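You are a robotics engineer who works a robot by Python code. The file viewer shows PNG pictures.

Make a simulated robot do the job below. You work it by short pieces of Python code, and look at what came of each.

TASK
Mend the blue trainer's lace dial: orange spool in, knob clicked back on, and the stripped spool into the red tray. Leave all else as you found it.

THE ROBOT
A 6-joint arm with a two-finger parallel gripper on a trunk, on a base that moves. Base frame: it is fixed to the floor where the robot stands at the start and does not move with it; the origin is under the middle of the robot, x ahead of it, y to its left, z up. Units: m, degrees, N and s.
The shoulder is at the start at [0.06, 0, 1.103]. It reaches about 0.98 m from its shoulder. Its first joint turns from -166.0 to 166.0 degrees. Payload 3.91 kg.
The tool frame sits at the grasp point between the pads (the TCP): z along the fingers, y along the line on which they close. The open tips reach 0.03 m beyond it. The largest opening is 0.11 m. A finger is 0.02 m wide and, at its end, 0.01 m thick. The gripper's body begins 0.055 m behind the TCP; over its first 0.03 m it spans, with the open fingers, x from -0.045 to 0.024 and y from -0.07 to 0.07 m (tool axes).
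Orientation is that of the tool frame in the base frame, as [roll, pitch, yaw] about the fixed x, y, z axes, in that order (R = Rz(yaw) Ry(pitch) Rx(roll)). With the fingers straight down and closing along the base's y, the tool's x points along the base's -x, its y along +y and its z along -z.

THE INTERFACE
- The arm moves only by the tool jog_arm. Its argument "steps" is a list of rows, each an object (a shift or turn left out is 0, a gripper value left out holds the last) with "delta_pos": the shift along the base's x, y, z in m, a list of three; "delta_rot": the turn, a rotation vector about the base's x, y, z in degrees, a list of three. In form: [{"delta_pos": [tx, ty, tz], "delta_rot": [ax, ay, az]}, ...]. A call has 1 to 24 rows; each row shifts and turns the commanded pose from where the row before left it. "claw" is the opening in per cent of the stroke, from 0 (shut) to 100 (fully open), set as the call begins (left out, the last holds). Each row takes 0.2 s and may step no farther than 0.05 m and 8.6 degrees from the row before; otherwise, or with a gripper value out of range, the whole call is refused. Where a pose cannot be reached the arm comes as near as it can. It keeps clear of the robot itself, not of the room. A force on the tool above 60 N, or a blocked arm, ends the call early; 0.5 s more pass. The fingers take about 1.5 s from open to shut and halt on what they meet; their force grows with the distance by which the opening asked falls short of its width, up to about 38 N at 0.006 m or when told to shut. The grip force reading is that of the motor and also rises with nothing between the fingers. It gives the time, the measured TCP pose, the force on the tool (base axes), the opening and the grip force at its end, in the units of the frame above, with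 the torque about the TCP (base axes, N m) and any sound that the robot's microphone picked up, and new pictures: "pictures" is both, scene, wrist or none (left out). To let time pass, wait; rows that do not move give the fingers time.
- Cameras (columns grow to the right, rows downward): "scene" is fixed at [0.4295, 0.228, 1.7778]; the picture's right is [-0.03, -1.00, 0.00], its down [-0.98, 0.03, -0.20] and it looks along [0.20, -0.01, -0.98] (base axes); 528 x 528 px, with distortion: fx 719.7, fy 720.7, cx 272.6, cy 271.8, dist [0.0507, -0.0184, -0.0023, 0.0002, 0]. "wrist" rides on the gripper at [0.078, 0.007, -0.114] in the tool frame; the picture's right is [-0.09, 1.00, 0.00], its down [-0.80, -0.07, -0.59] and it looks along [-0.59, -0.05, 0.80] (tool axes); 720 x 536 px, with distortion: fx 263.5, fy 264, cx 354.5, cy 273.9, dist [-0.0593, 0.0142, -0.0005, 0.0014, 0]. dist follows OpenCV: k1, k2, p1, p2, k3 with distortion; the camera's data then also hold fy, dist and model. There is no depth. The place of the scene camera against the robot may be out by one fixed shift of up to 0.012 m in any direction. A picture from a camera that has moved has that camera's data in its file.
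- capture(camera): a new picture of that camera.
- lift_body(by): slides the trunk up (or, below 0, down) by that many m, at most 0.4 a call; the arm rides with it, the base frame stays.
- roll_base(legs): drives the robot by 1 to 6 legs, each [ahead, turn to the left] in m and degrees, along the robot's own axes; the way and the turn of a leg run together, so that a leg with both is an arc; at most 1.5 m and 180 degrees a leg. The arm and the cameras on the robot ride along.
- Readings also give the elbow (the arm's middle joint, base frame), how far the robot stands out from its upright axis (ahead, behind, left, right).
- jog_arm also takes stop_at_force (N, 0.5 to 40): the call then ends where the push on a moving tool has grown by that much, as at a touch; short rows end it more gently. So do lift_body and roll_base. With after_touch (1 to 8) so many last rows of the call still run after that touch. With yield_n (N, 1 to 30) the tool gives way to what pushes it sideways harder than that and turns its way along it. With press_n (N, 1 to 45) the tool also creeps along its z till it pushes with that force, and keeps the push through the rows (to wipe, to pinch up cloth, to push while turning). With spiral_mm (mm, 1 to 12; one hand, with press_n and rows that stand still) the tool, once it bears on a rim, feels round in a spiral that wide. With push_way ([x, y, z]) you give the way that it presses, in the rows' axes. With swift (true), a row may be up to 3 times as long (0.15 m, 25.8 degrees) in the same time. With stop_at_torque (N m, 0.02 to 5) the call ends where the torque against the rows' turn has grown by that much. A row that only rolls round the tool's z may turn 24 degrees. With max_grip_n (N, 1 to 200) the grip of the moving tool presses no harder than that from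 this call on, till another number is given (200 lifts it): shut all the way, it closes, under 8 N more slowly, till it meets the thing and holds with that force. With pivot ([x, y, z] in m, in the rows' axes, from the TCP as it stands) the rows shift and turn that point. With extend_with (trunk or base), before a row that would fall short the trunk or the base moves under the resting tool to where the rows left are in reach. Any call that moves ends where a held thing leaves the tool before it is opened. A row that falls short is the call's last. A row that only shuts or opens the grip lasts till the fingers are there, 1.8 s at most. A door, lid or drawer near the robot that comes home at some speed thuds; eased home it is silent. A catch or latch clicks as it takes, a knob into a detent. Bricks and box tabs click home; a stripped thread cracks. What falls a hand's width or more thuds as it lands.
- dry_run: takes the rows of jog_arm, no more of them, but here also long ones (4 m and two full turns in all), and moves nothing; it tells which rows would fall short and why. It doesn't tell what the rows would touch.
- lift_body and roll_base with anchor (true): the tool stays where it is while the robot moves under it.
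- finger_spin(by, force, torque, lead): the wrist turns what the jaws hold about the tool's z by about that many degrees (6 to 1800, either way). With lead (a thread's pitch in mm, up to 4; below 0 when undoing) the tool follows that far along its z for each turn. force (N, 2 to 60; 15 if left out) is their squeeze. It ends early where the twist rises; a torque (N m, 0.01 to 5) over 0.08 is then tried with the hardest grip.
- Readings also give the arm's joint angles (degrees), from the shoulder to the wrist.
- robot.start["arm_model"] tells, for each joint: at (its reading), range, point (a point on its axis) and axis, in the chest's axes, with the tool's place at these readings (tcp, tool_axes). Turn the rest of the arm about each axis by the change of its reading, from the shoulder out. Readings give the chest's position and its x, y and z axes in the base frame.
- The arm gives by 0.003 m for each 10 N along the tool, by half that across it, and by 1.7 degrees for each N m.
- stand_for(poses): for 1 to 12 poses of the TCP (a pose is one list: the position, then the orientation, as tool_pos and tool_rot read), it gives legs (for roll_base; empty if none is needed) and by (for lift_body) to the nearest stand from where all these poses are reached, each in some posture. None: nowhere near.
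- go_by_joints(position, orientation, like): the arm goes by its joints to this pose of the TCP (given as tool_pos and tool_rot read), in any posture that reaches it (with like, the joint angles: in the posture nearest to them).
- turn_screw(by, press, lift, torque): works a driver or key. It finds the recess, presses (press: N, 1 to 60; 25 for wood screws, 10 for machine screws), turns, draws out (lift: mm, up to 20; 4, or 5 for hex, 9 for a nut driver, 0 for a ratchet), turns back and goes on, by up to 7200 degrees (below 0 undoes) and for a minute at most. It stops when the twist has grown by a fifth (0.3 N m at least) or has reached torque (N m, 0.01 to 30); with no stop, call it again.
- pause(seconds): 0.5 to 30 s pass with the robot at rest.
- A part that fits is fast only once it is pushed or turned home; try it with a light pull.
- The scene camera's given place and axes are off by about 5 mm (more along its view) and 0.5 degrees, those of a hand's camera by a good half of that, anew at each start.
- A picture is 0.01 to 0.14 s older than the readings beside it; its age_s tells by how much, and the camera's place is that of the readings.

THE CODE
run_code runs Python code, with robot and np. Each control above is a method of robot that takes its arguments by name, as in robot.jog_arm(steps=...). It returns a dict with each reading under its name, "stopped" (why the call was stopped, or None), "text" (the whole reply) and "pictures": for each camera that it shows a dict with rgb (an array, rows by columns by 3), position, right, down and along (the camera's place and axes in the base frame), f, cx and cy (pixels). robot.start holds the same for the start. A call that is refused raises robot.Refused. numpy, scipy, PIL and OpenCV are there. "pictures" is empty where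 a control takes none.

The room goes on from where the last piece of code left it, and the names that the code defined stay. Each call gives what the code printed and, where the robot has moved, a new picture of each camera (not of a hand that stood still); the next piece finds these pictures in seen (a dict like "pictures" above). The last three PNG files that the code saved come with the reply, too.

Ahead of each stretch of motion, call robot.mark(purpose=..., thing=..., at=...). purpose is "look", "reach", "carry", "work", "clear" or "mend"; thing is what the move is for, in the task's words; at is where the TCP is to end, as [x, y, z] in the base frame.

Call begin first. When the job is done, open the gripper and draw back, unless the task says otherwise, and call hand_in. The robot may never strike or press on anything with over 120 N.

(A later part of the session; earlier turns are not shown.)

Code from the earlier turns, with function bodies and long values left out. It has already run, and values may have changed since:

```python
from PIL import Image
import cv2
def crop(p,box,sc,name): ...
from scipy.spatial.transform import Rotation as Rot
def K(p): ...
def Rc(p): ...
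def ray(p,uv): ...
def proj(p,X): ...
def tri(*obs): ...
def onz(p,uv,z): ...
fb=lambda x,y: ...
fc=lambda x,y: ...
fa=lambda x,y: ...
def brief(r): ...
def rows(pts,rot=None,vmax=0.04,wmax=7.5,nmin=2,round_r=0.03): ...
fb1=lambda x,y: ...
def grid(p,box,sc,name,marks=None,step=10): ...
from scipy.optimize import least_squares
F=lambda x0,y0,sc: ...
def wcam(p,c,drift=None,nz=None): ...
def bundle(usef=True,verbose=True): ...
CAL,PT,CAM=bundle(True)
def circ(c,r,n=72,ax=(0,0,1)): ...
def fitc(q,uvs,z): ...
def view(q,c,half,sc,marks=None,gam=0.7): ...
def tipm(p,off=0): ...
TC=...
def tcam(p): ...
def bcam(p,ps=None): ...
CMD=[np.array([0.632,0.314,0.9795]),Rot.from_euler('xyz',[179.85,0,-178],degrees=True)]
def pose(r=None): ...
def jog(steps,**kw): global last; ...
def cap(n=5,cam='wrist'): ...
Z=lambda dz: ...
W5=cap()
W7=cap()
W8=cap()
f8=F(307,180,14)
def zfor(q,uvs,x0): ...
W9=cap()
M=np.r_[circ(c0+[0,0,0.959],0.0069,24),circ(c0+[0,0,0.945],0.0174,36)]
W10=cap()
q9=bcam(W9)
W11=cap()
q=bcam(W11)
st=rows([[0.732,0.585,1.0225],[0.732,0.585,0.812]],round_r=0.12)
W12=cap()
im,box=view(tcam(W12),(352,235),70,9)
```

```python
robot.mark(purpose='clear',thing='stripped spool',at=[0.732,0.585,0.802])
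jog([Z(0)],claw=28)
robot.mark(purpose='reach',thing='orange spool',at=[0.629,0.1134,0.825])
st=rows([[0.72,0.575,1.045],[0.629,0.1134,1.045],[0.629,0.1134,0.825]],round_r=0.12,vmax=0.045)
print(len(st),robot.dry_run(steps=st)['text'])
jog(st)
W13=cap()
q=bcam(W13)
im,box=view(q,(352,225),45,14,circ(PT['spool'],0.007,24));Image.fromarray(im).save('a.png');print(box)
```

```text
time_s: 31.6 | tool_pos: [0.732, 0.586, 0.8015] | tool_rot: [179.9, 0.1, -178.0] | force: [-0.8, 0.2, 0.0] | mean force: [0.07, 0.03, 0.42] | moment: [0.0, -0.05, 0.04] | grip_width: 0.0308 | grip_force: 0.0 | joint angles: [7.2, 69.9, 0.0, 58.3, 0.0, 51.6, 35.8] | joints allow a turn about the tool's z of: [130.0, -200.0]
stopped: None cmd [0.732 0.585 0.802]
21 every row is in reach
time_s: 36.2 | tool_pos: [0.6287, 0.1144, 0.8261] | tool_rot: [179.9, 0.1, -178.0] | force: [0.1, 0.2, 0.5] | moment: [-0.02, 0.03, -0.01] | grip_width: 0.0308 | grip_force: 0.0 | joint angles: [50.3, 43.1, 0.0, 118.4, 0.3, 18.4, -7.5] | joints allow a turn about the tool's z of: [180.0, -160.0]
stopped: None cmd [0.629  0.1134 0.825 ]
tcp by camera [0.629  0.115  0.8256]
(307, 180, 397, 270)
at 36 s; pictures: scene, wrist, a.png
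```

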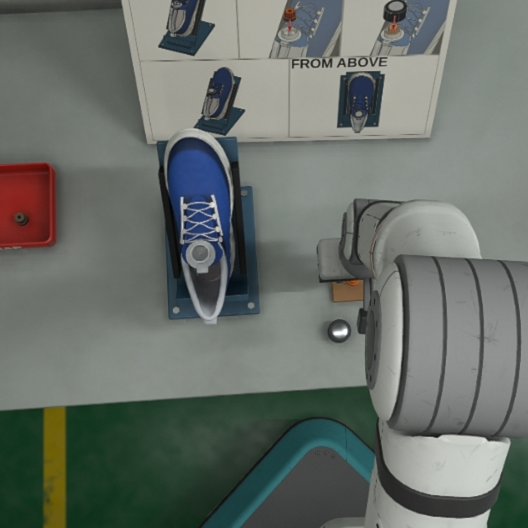

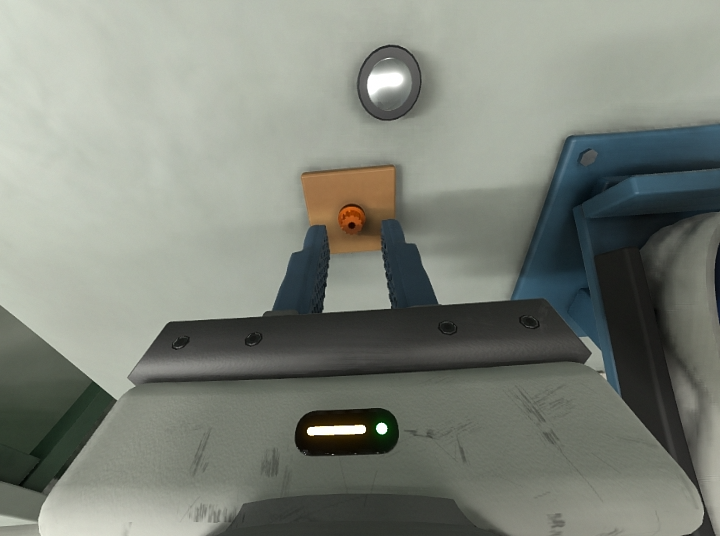

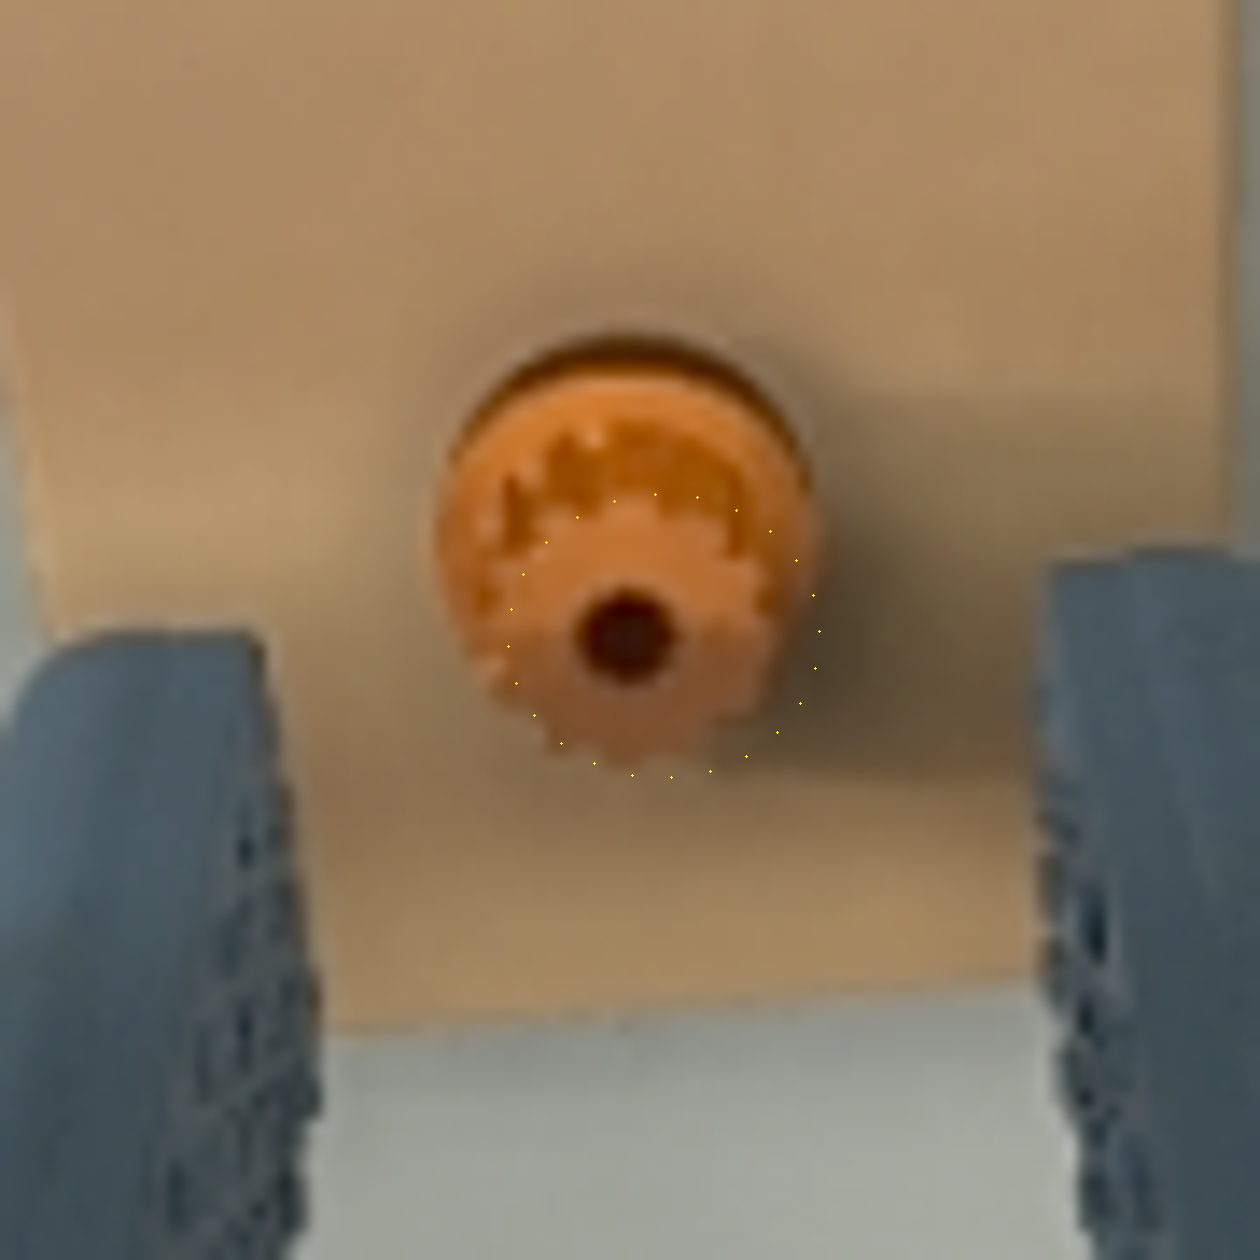

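```python
def dark(p,uv,r=4):
    u,v=int(round(uv[0])),int(round(uv[1]));g=p['rgb'][v-r:v+r+1,u-r:u+r+1,0].astype(float)
    yy,xx=np.mgrid[-r:r+1,-r:r+1];m=(xx**2+yy**2<=r*r)
    th=(g[m].min()+np.percentile(g[m],85))/2;w=np.clip(th-g,0,None)*m
    return (u+(w*xx).sum()/w.sum(),v+(w*yy).sum()/w.sum())
h13=dark(W13,f8(626,637),5);h10=dark(W10,proj(bcam(W10),PT['spool'])[0],3);h8=dark(W8,F(173,148,30)(485,672),3)
print(h13,h10,h8)
q13=bcam(W13,(np.array([0.6289,0.1144,0.8255]),pose()[1]))
print(tri((q13,h13),(bcam(W10,(np.array([0.6316,0.3127,0.9825]),pose()[1])),h10),(bcam(W8),h8)))
f7=F(275,200,9);q7=bcam(W7,(np.array([0.5555,0.1353,0.7934]),pose()[1]))
b=onz(q7,f7(640,806),0.760);print(b)
for z in (0.764,0.765,0.766,0.768):print(onz(q7,f7(640,852),z))
print('block size',[ (z,np.linalg.norm(onz(q13,(301.5,174),z)-onz(q13,(395,166),z)).round(4)) for z in (0.764,0.766,0.768)])
for z in (0.779,0.781,0.783):print(onz(q13,h13,z))
print('flange',zfor.__name__,[fitc(q13,[f8(*x) for x in [(625,368),(520,402),(450,475),(435,545),(730,398),(805,480),(822,540)]],z) for z in (0.770,0.772,0.774)])
print('bottom',[fitc(q13,[f8(*x) for x in [(625,332),(520,367),(460,435),(730,362),(795,435)]],z) for z in (0.764,0.766,0.768)])
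hold=dark(W11,F(307,173,14)(667,960),6);print('old spool hole px',hold,onz(TC,hold,0.0235))
```

```text
(np.float64(351.31566743954954), np.float64(225.26730705531634)) (np.float64(181.68270944741533), np.float64(171.96791443850267)) (np.float64(188.8991525423729), np.float64(170.07203389830508))
(array([0.6294, 0.1126, 0.7801]), [0.0002, 0.0009, 0.0012])
[0.5981 0.1273 0.76  ]
[0.5993 0.1273 0.764 ]
[0.5984 0.1274 0.765 ]
[0.5976 0.1275 0.766 ]
[0.5958 0.1277 0.768 ]
block size [(0.764, np.float64(0.0584)), (0.766, np.float64(0.0577)), (0.768, np.float64(0.0571))]
[0.6297 0.1127 0.779 ]
[0.6288 0.1128 0.781 ]
[0.6278 0.1128 0.783 ]
flange zfor [(array([0.6296, 0.1127, 0.77  ]), np.float64(0.0092), 6e-05), (array([0.6287, 0.1128, 0.772 ]), np.float64(0.0091), 6e-05), (array([0.6278, 0.1128, 0.774 ]), np.float64(0.009), 6e-05)]
bottom [(array([0.6299, 0.1127, 0.764 ]), np.float64(0.009), 3e-05), (array([0.629 , 0.1127, 0.766 ]), np.float64(0.0088), 3e-05), (array([0.6281, 0.1128, 0.768 ]), np.float64(0.0087), 3e-05)]
old spool hole px (np.float64(353.9516483516484), np.float64(241.66593406593407)) [ 0.0001 -0.0001  0.0235]
at 36 s; pictures: none, as the robot has not moved
```

```python
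CMD[0]=np.array([0.6289,0.1144,0.8255])
robot.mark(purpose='reach',thing='orange spool',at=[0.6293,0.1128,0.8037])
jog(rows([[0.6293,0.1128,0.8037]],vmax=0.009))
W14=cap()
h=dark(W14,(354,241),6);h=dark(W14,h,6);print(h,onz(TC,h,0.0235))
im,box=view(tcam(W14),(352,235),45,14,circ([0,0,0.0235],0.007,24));Image.fromarray(im).save('a.png');print(box)
```

```text
time_s: 37.5 | tool_pos: [0.63, 0.11, 0.8036] | tool_rot: [179.9, 0.2, -178.0] | force: [-0.3, 0.4, 0.0] | moment: [-0.01, -0.02, 0.01] | grip_width: 0.0308 | grip_force: 0.0 | joint angles: [50.6, 46.2, 0.0, 117.5, 0.3, 16.2, -7.9] | joints allow a turn about the tool's z of: [180.0, -160.0]
stopped: None cmd [0.6293 0.1128 0.8037]
tcp by camera [0.6296 0.1117 0.803 ]
(np.float64(356.4832488968786), np.float64(240.2435038404968)) [0.0009 0.0014 0.0235]
(307, 190, 397, 280)
at 37 s; pictures: scene, wrist, a.png
```

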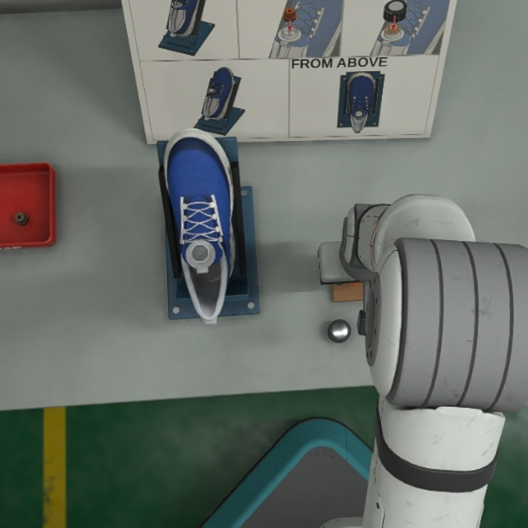

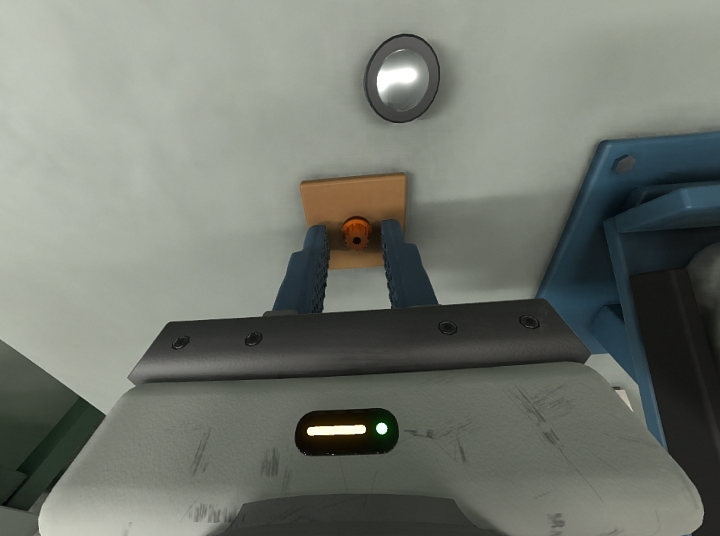

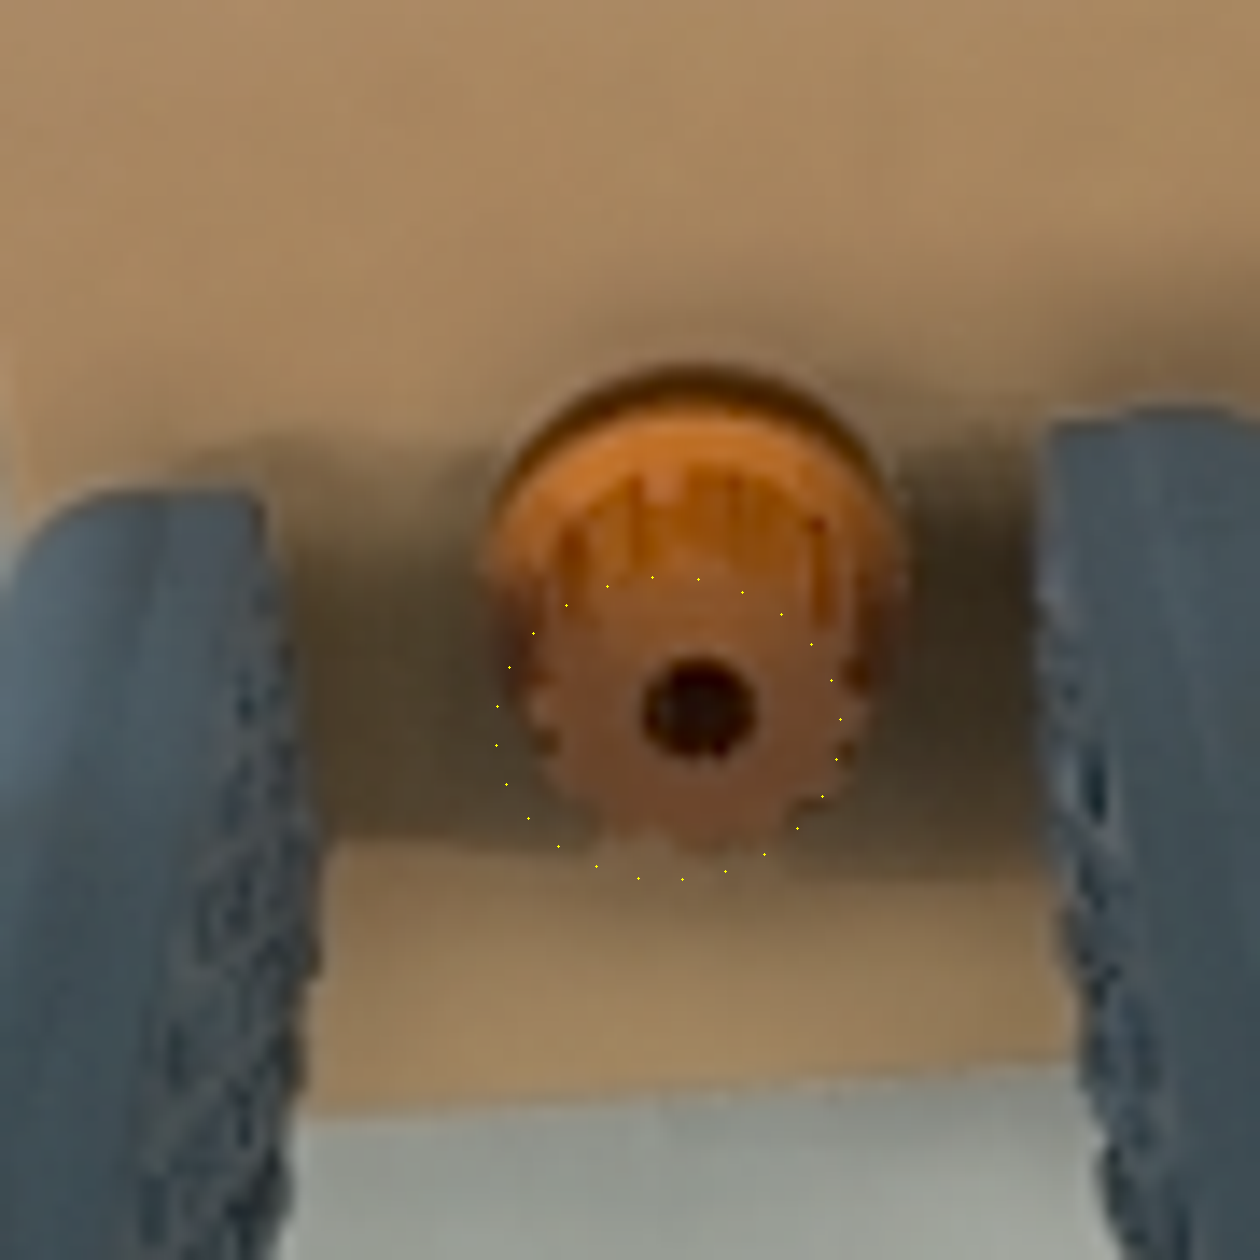

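```python
robot.mark(purpose='reach',thing='orange spool',at=[0.6288,0.1128,0.8034])
jog([{'delta_pos':[-0.0005,0.0011,0]},Z(0),Z(0)],claw=0,max_grip_n=20)
W15=cap()
h=dark(W15,(354,241),6);h=dark(W15,h,6);print(h,onz(TC,h,0.0235))
Image.fromarray(np.hstack([view(tcam(W),(354,235),25,14,circ([0,0,0.0235],0.007,24))[0] for W in (W15,W12)])).save('a.png')
```

```text
time_s: 38.6 | tool_pos: [0.629, 0.1119, 0.802] | tool_rot: [-180.0, 0.2, -178.0] | force: [-0.4, -0.4, 0.4] | mean force: [0.15, -0.11, 0.22] | moment: [0.0, 0.03, 0.0] | grip_width: 0.0166 | grip_force: 14.9 | joint angles: [50.5, 46.3, 0.0, 117.6, 0.2, 16.0, -7.7] | joints allow a turn about the tool's z of: [180.0, -160.0]
stopped: None cmd [0.6288 0.1139 0.8037]
tcp by camera [0.6292 0.1136 0.8024]
(np.float64(354.77873754152824), np.float64(244.4830564784053)) [-0.0018  0.0002  0.0235]
at 39 s; pictures: scene, wrist, a.png
```

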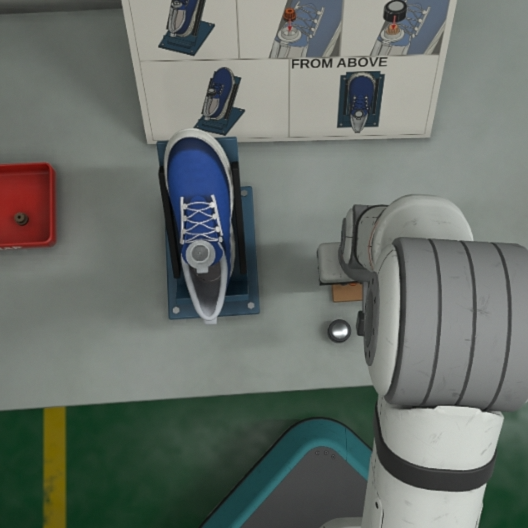

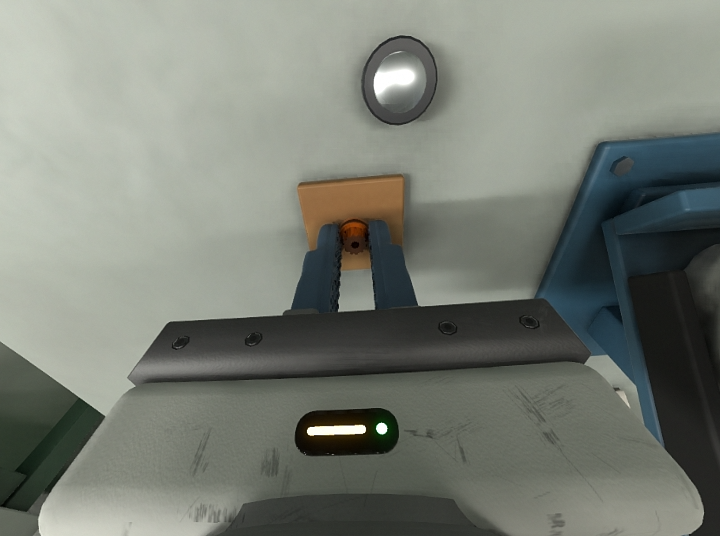

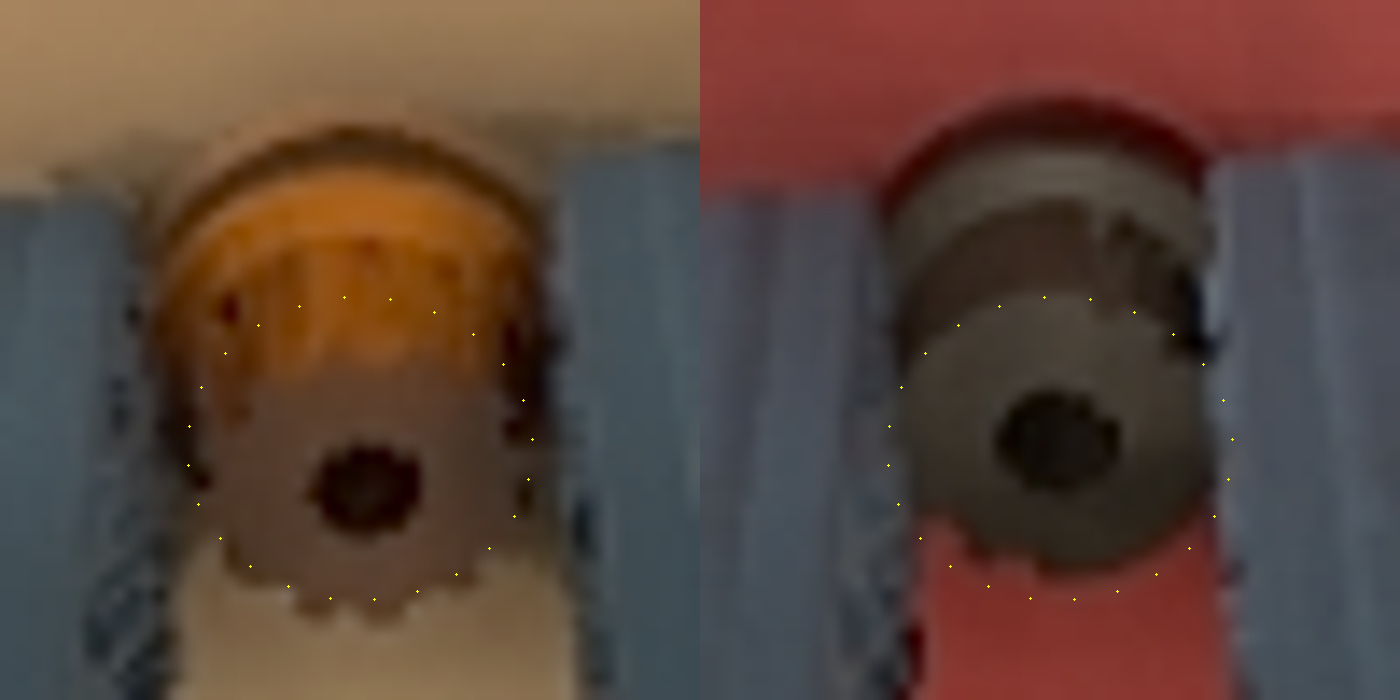

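```python
W15b=cap()
h=dark(W15b,(354,243),6);h=dark(W15b,h,6);print(h,onz(TC,h,0.022))
Image.fromarray(np.hstack([view(tcam(W),(354,235),25,14,circ([0,0,0.0235],0.007,24),0.55)[0] for W in (W15b,W14)])).save('a.png')
```

```text
tcp by camera [0.6292 0.1136 0.8024]
(np.float64(354.7882037533512), np.float64(244.47319034852546)) [-0.0009  0.0003  0.022 ]
at 39 s; pictures: a.png
```

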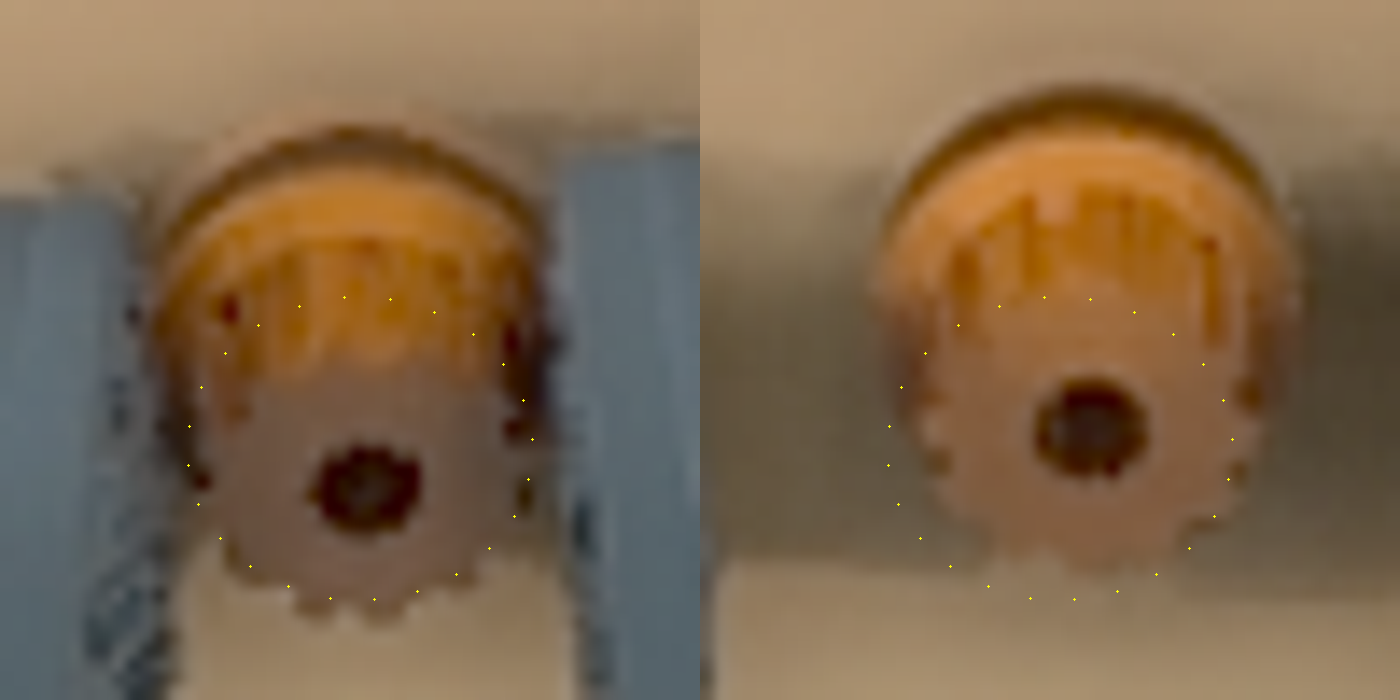

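```python
robot.mark(purpose='mend',thing='orange spool (regrip by the hub)',at=[0.629,0.1128,0.8048])
CMD[0]=np.array([0.629,0.1128,0.8023])
jog([Z(0),Z(0),Z(0),Z(0.0025)],claw=22)
W16=cap()
h=dark(W16,(354,241),6);h=dark(W16,h,6);print(h,onz(TC,h,0.0235))
Image.fromarray(np.hstack([view(tcam(W),(354,235),25,14,circ([0,0,0.0235],0.007,24),0.55)[0] for W in (W16,W12)])).save('a.png')
def shift(A,B,box):
    a=cv2.cvtColor(A['rgb'],cv2.COLOR_RGB2GRAY).astype(np.float32);b=cv2.cvtColor(B['rgb'],cv2.COLOR_RGB2GRAY).astype(np.float32)
    t=a[box[1]:box[3],box[0]:box[2]];w=np.array([[1,0,box[0]],[0,1,box[1]]],np.float32)
    cc,w=cv2.findTransformECC(t,b,w,cv2.MOTION_TRANSLATION,(3,200,1e-6),None,3);return (w[:,2]-box[:2]).round(2),round(cc,3)
for W in (W15b,W16):print(shift(W14,W,(292,166,415,200)),shift(W14,W,(358,28,446,130)))
```

```text
time_s: 39.9 | tool_pos: [0.6277, 0.1122, 0.8049] | tool_rot: [-180.0, 0.2, -178.0] | force: [-0.9, 0.2, 0.0] | moment: [0.03, 0.02, -0.01] | grip_width: 0.0244 | grip_force: 0.1 | joint angles: [50.4, 45.8, 0.0, 117.9, 0.2, 16.1, -7.6] | joints allow a turn about the tool's z of: [180.0, -160.0]
stopped: None cmd [0.629  0.1128 0.8048]
tcp by camera [0.6283 0.1136 0.8055]
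(np.float64(354.3203883495146), np.float64(242.60245273377618)) [-0.0005  0.0001  0.0235]
(array([-2.23,  1.75]), 0.989) (array([-2.9 ,  1.86]), 0.998)
(array([-2.83,  2.13]), 0.982) (array([-3.82,  4.83]), 0.981)
at 40 s; pictures: scene, wrist, a.png
```

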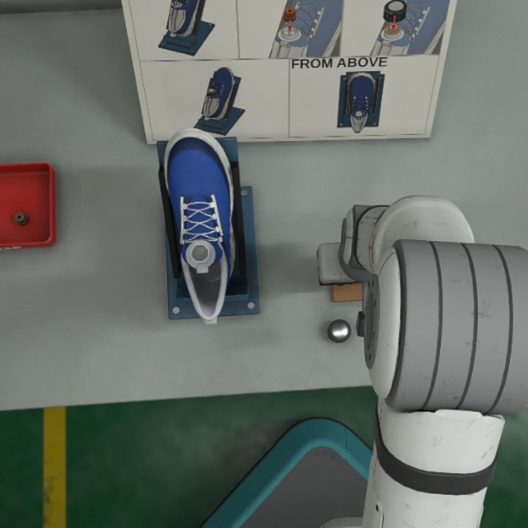

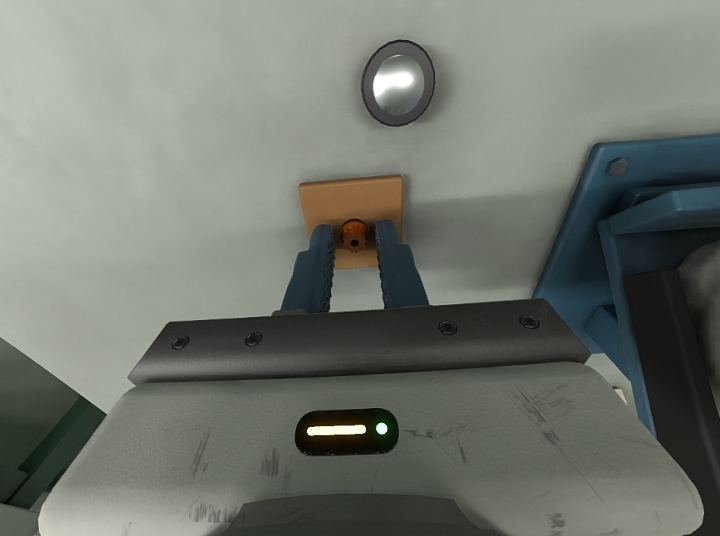

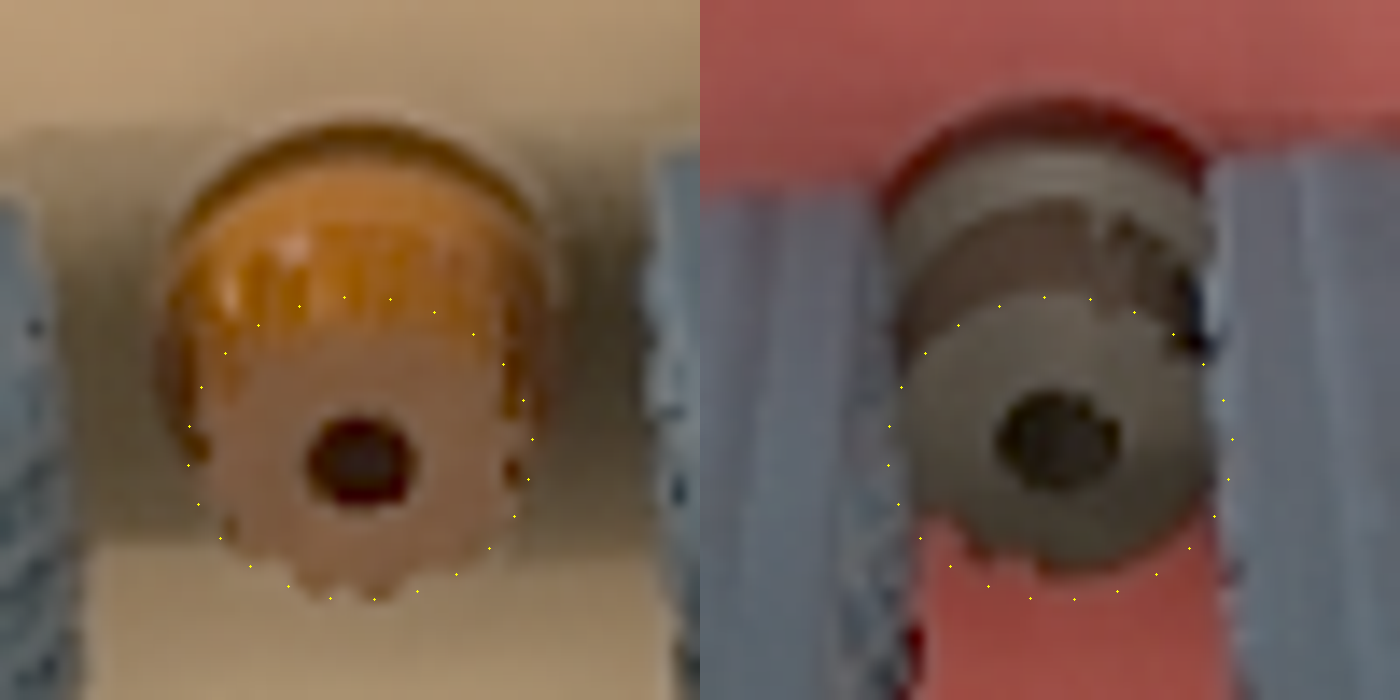

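```python
jog([Z(0)],claw=0,max_grip_n=20)
W17=cap()
h=dark(W17,(354,241),6);h=dark(W17,h,6);print(h,onz(TC,h,0.0245))
Image.fromarray(np.hstack([view(tcam(W),(354,235),25,14,circ([0,0,0.0235],0.007,24),0.55)[0] for W in (W17,W16)])).save('a.png')
print(shift(W16,W17,(292,166,415,200)),shift(W16,W17,(358,28,446,130)))
```

```text
time_s: 41.1 | tool_pos: [0.6294, 0.1129, 0.8071] | tool_rot: [-180.0, 0.1, -178.0] | force: [-0.2, 0.4, 1.0] | mean force: [0.03, -0.06, 0.65] | moment: [0.0, -0.03, -0.02] | grip_width: 0.0119 | grip_force: 18.1 | joint angles: [50.4, 45.8, 0.0, 117.9, 0.2, 16.2, -7.6] | joints allow a turn about the tool's z of: [180.0, -160.0]
stopped: None cmd [0.629  0.1128 0.8048]
tcp by camera [0.6294 0.1133 0.8058]
(np.float64(354.17561983471074), np.float64(241.58264462809916)) [-0.0004 -0.      0.0245]
(array([-0.22, -0.52]), 0.995) (array([-0.25, -0.34]), 0.999)
at 41 s; pictures: scene, wrist, a.png
```

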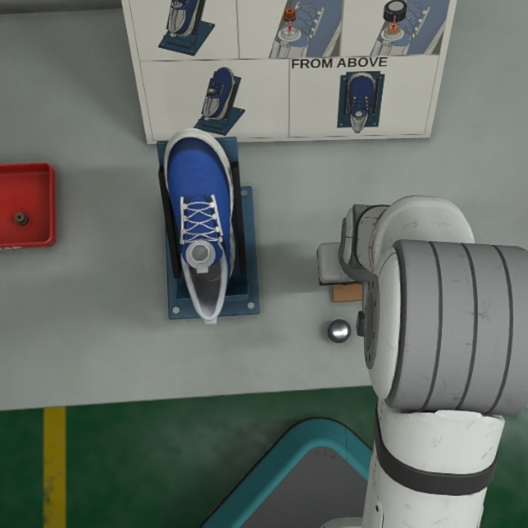

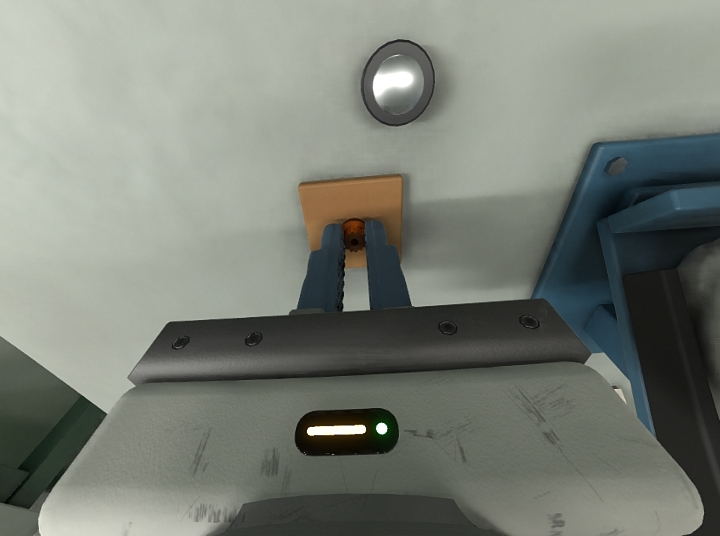

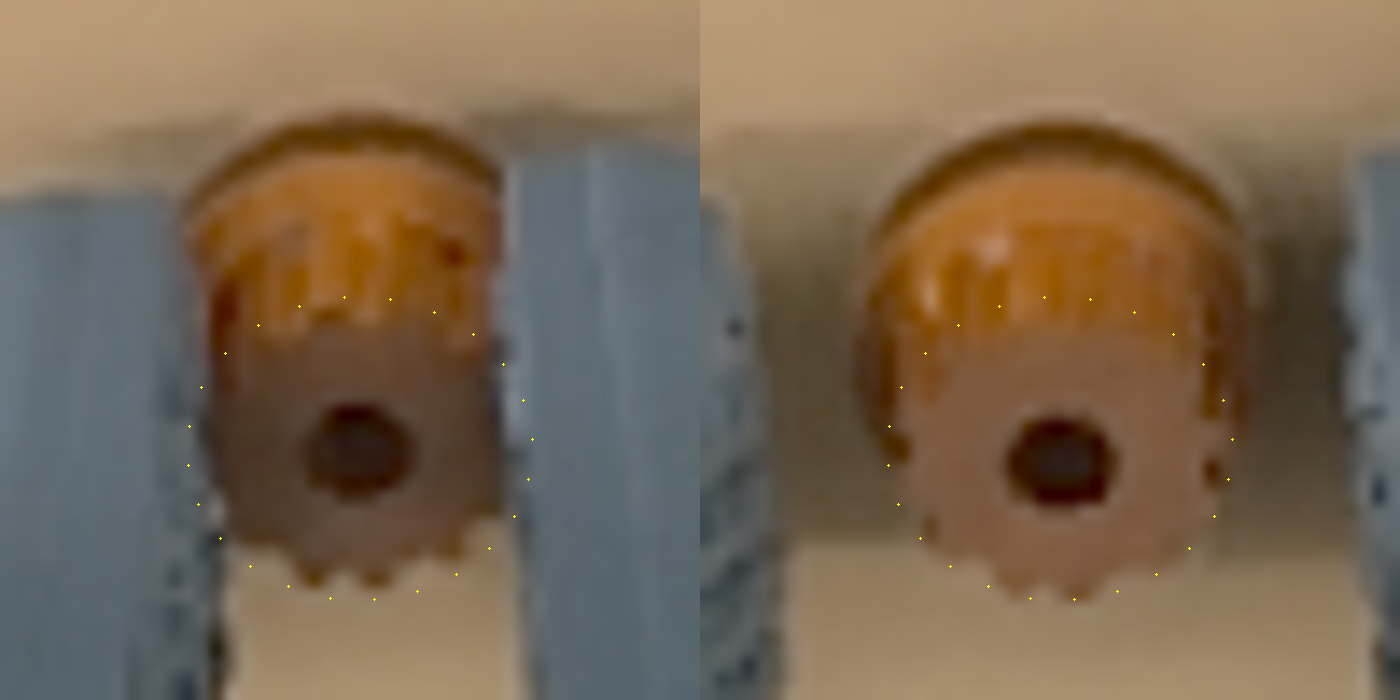

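```python
CMD[0]=np.array([0.6290,0.1130,0.8055]);CMD[1]=Rot.from_euler('xyz',[179.95,0.13,-178],degrees=True)
robot.mark(purpose='carry',thing='orange spool (into the dial)',at=[0.6312,0.3127,1.002])
pre=[Z(0.003),Z(0.005),Z(0.008)]
CMD[0][2]+=0.016
st=pre+rows([[0.629,0.113,1.03],[0.6312,0.3127,1.03],[0.6312,0.3127,1.002]],round_r=0.10,vmax=0.035)
CMD[0][2]-=0.016
jog(st)
W18=cap()
h=dark(W18,(354,241),6);h=dark(W18,h,6);print(h,onz(TC,h,0.0245))
q=bcam(W18)
im,box=view(q,(352,225),45,14,M);Image.fromarray(im).save('a.png');print(box)
```

```text
time_s: 45.1 | tool_pos: [0.6326, 0.3126, 1.0035] | tool_rot: [-180.0, 0.2, -178.0] | force: [0.0, 0.4, 0.4] | moment: [0.01, 0.01, -0.04] | grip_width: 0.0118 | grip_force: 17.7 | joint angles: [26.0, 24.6, 0.0, 112.2, 0.0, 43.0, 17.1] | joints allow a turn about the tool's z of: [150.0, -190.0]
stopped: None cmd [0.6312 0.3127 1.002 ]
tcp by camera [0.6314 0.3133 1.0021]
(np.float64(353.6478065802592), np.float64(242.18968095712862)) [-0.0008 -0.0004  0.0245]
(307, 180, 397, 270)
at 45 s; pictures: scene, wrist, a.png
```

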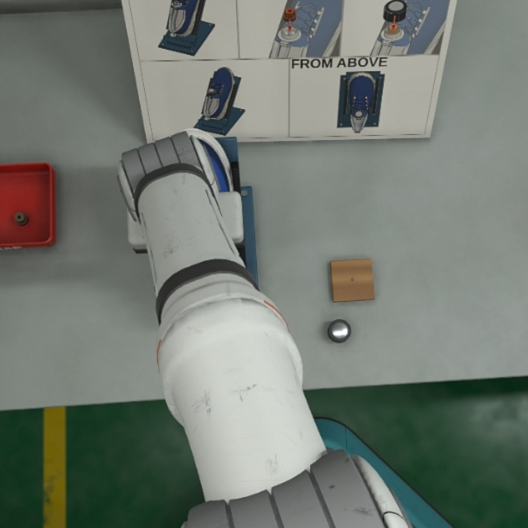

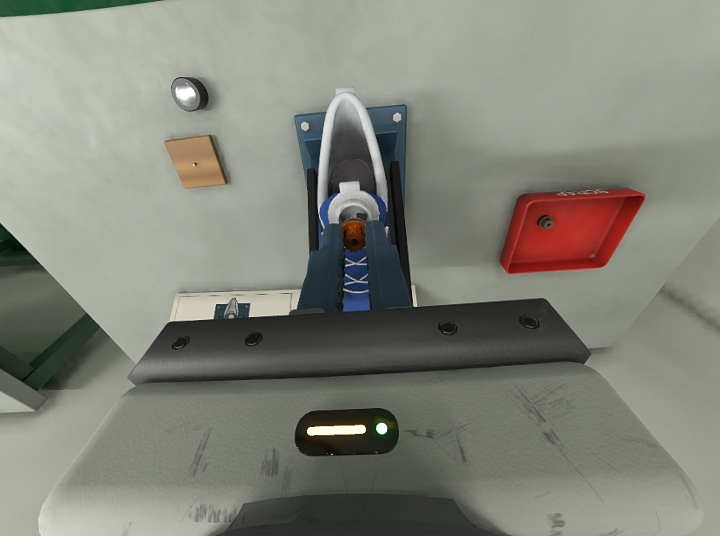

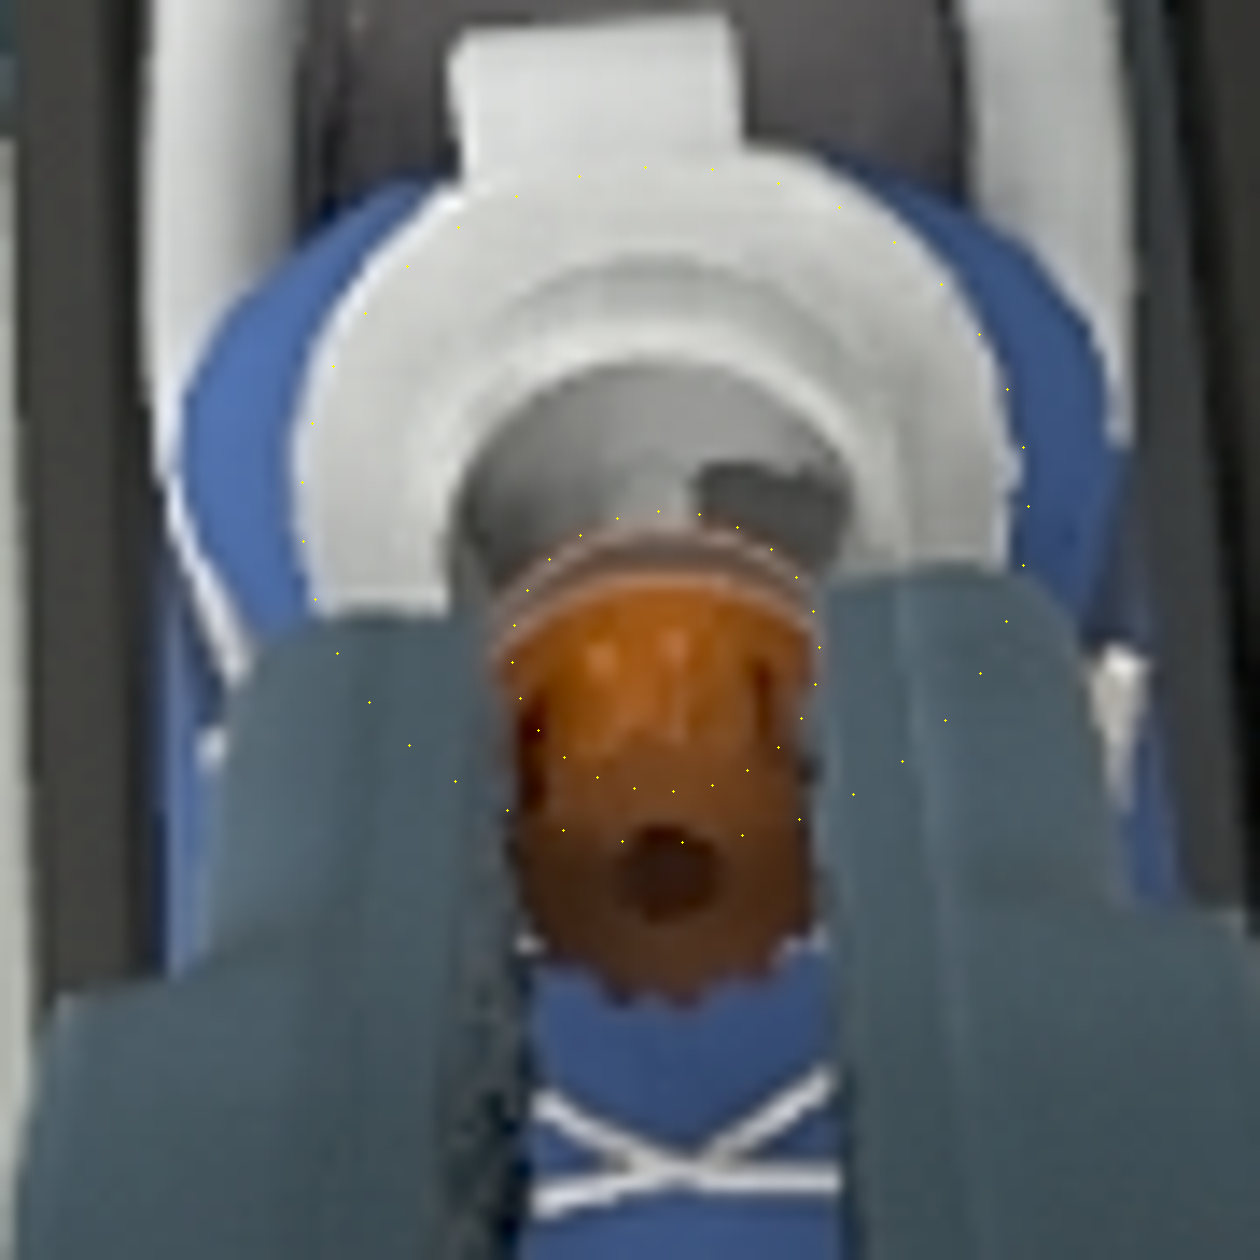

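```python
from scipy.ndimage import map_coordinates,gaussian_filter1d
def edgefit(q,c,r,angs,sign,ch=0,span=0.002,fixr=True,it=3):
    c=np.array(c,float);g=q['rgb'][...,ch].astype(float)
    for _ in range(it):
        P=[]
        for a in np.radians(angs):
            rr=np.linspace(r-span,r+span,81);X=c+np.outer(rr,[np.cos(a),np.sin(a),0]);uv=proj(q,X)
            v=map_coordinates(g,[uv[:,1],uv[:,0]],order=1);d=gaussian_filter1d(v,5,order=1,mode='nearest')*sign
            P.append(X[np.argmax(d)][:2])
        P=np.array(P)
        if fixr: so=least_squares(lambda x:(np.linalg.norm(P-x,axis=1)-r)*1e4,c[:2],loss='soft_l1',x_scale=1e-3);c[:2]=so.x
        else: so=least_squares(lambda x:(np.linalg.norm(P-x[:2],axis=1)-x[2])*1e4,np.r_[c[:2],r],loss='soft_l1',x_scale=1e-3);c[:2]=so.x[:2];r=so.x[2]
    return c.round(4),round(r,4),round(float(np.std(so.fun))/10,2)
FA=list(range(105,150,4))+list(range(212,256,4))
for n,W in [('W8',W8),('W9',W9),('W10',W10),('W11',W11),('W18',W18),('W5',W5)]:
    q=bcam(W);c=edgefit(q,[0.6312,0.3127,0.945],0.0174,FA,-1);print(n,W['cmd'][0].round(4),W['tool'][0],c,'rel',(c[0]-W['cmd'][0]).round(4))
print(edgefit(bcam(W11),[0.6312,0.3127,0.945],0.0174,list(range(50,150,4))+list(range(212,310,4)),-1,fixr=False))
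for z in (0.950,0.9515,0.953):print(edgefit(bcam(W11),[0.6312,0.3127,z],0.0096,range(50,310,5),1,span=0.0012,fixr=False))
SA=range(-45,46,5)
print('old bottom',edgefit(tcam(W11),[0,0,0.038],0.009,SA,1,ch=2),'new bottom',edgefit(tcam(W18),[0,0,0.0395],0.009,SA,1,ch=2))
```

```text
W8 [0.6317 0.3125 0.998 ] [0.6313 0.3125 0.9982] (array([0.6322, 0.3127, 0.945 ]), 0.0174, 0.13) rel [ 0.0005  0.0002 -0.053 ]
W9 [0.6319 0.3125 0.9825] [0.6308 0.3117 0.9833] (array([0.6308, 0.3134, 0.945 ]), 0.0174, 0.33) rel [-0.0011  0.0009 -0.0375]
W10 [0.6319 0.313  0.9825] [0.6316 0.3123 0.9828] (array([0.6311, 0.3133, 0.945 ]), 0.0174, 0.09) rel [-0.0008  0.0003 -0.0375]
W11 [0.6319 0.313  1.0225] [0.6318 0.3118 1.0229] (array([0.631 , 0.3134, 0.945 ]), 0.0174, 0.15) rel [-0.0009  0.0004 -0.0775]
W18 [0.6312 0.3127 1.002 ] [0.6326 0.3126 1.0035] (array([0.6298, 0.3123, 0.945 ]), 0.0174, 0.16) rel [-0.0014 -0.0004 -0.057 ]
W5 [0.6317 0.3125 1.0135] [0.6318 0.3103 1.0131] (array([0.6309, 0.313 , 0.945 ]), 0.0174, 0.09) rel [-0.0008  0.0005 -0.0685]
(array([0.6308, 0.3133, 0.945 ]), np.float64(0.0172), 0.11)
(array([0.632 , 0.3133, 0.95  ]), np.float64(0.0099), 0.13)
(array([0.6314, 0.3133, 0.9515]), np.float64(0.0098), 0.13)
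(array([0.6308, 0.3133, 0.953 ]), np.float64(0.0097), 0.12)
old bottom (array([-0.   , -0.   ,  0.038]), 0.009, 0.1) new bottom (array([-0.0019, -0.0002,  0.0395]), 0.009, 0.92)
at 45 s; pictures: none, as the robot has not moved
```

```python
robot.mark(purpose='carry',thing='orange spool (into the dial)',at=[0.6303,0.3127,0.9835])
jog([{'delta_pos':[-0.0012,-0.0001,-0.004]},{'delta_pos':[-0.0005,-0.0001,-0.0035]}])
W19=cap()
q=bcam(W19);c=edgefit(q,[0.6305,0.3125,0.945],0.0174,FA,-1);print(c,'rel',(c[0]-W19['cmd'][0]).round(4))
h=dark(W19,(354,242),5);print(h,onz(TC,h,0.025))
im,box=view(q,(352,225),45,14,np.r_[circ(c[0],0.0174,36),circ(c[0]+[0,0,0.0075],0.0098,24)]);Image.fromarray(im).save('a.png');print(box)
```

```text
time_s: 45.8 | tool_pos: [0.6301, 0.3131, 0.9961] | tool_rot: [-180.0, 0.1, -178.0] | force: [0.3, -0.7, 0.3] | moment: [0.0, -0.02, -0.01] | grip_width: 0.0118 | grip_force: 17.9 | joint angles: [25.9, 25.1, 0.0, 112.9, 0.0, 41.9, 17.1] | joints allow a turn about the tool's z of: [150.0, -190.0]
stopped: None cmd [0.6295 0.3125 0.9945]
tcp by camera [0.6304 0.3126 0.9954]
(array([0.6301, 0.3125, 0.945 ]), 0.0174, 0.11) rel [ 0.0006  0.     -0.0495]
(np.float64(354.12663755458516), np.float64(241.79694323144105)) [-0.0008 -0.0001  0.025 ]
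(307, 180, 397, 270)
at 46 s; pictures: scene, wrist, a.png
```

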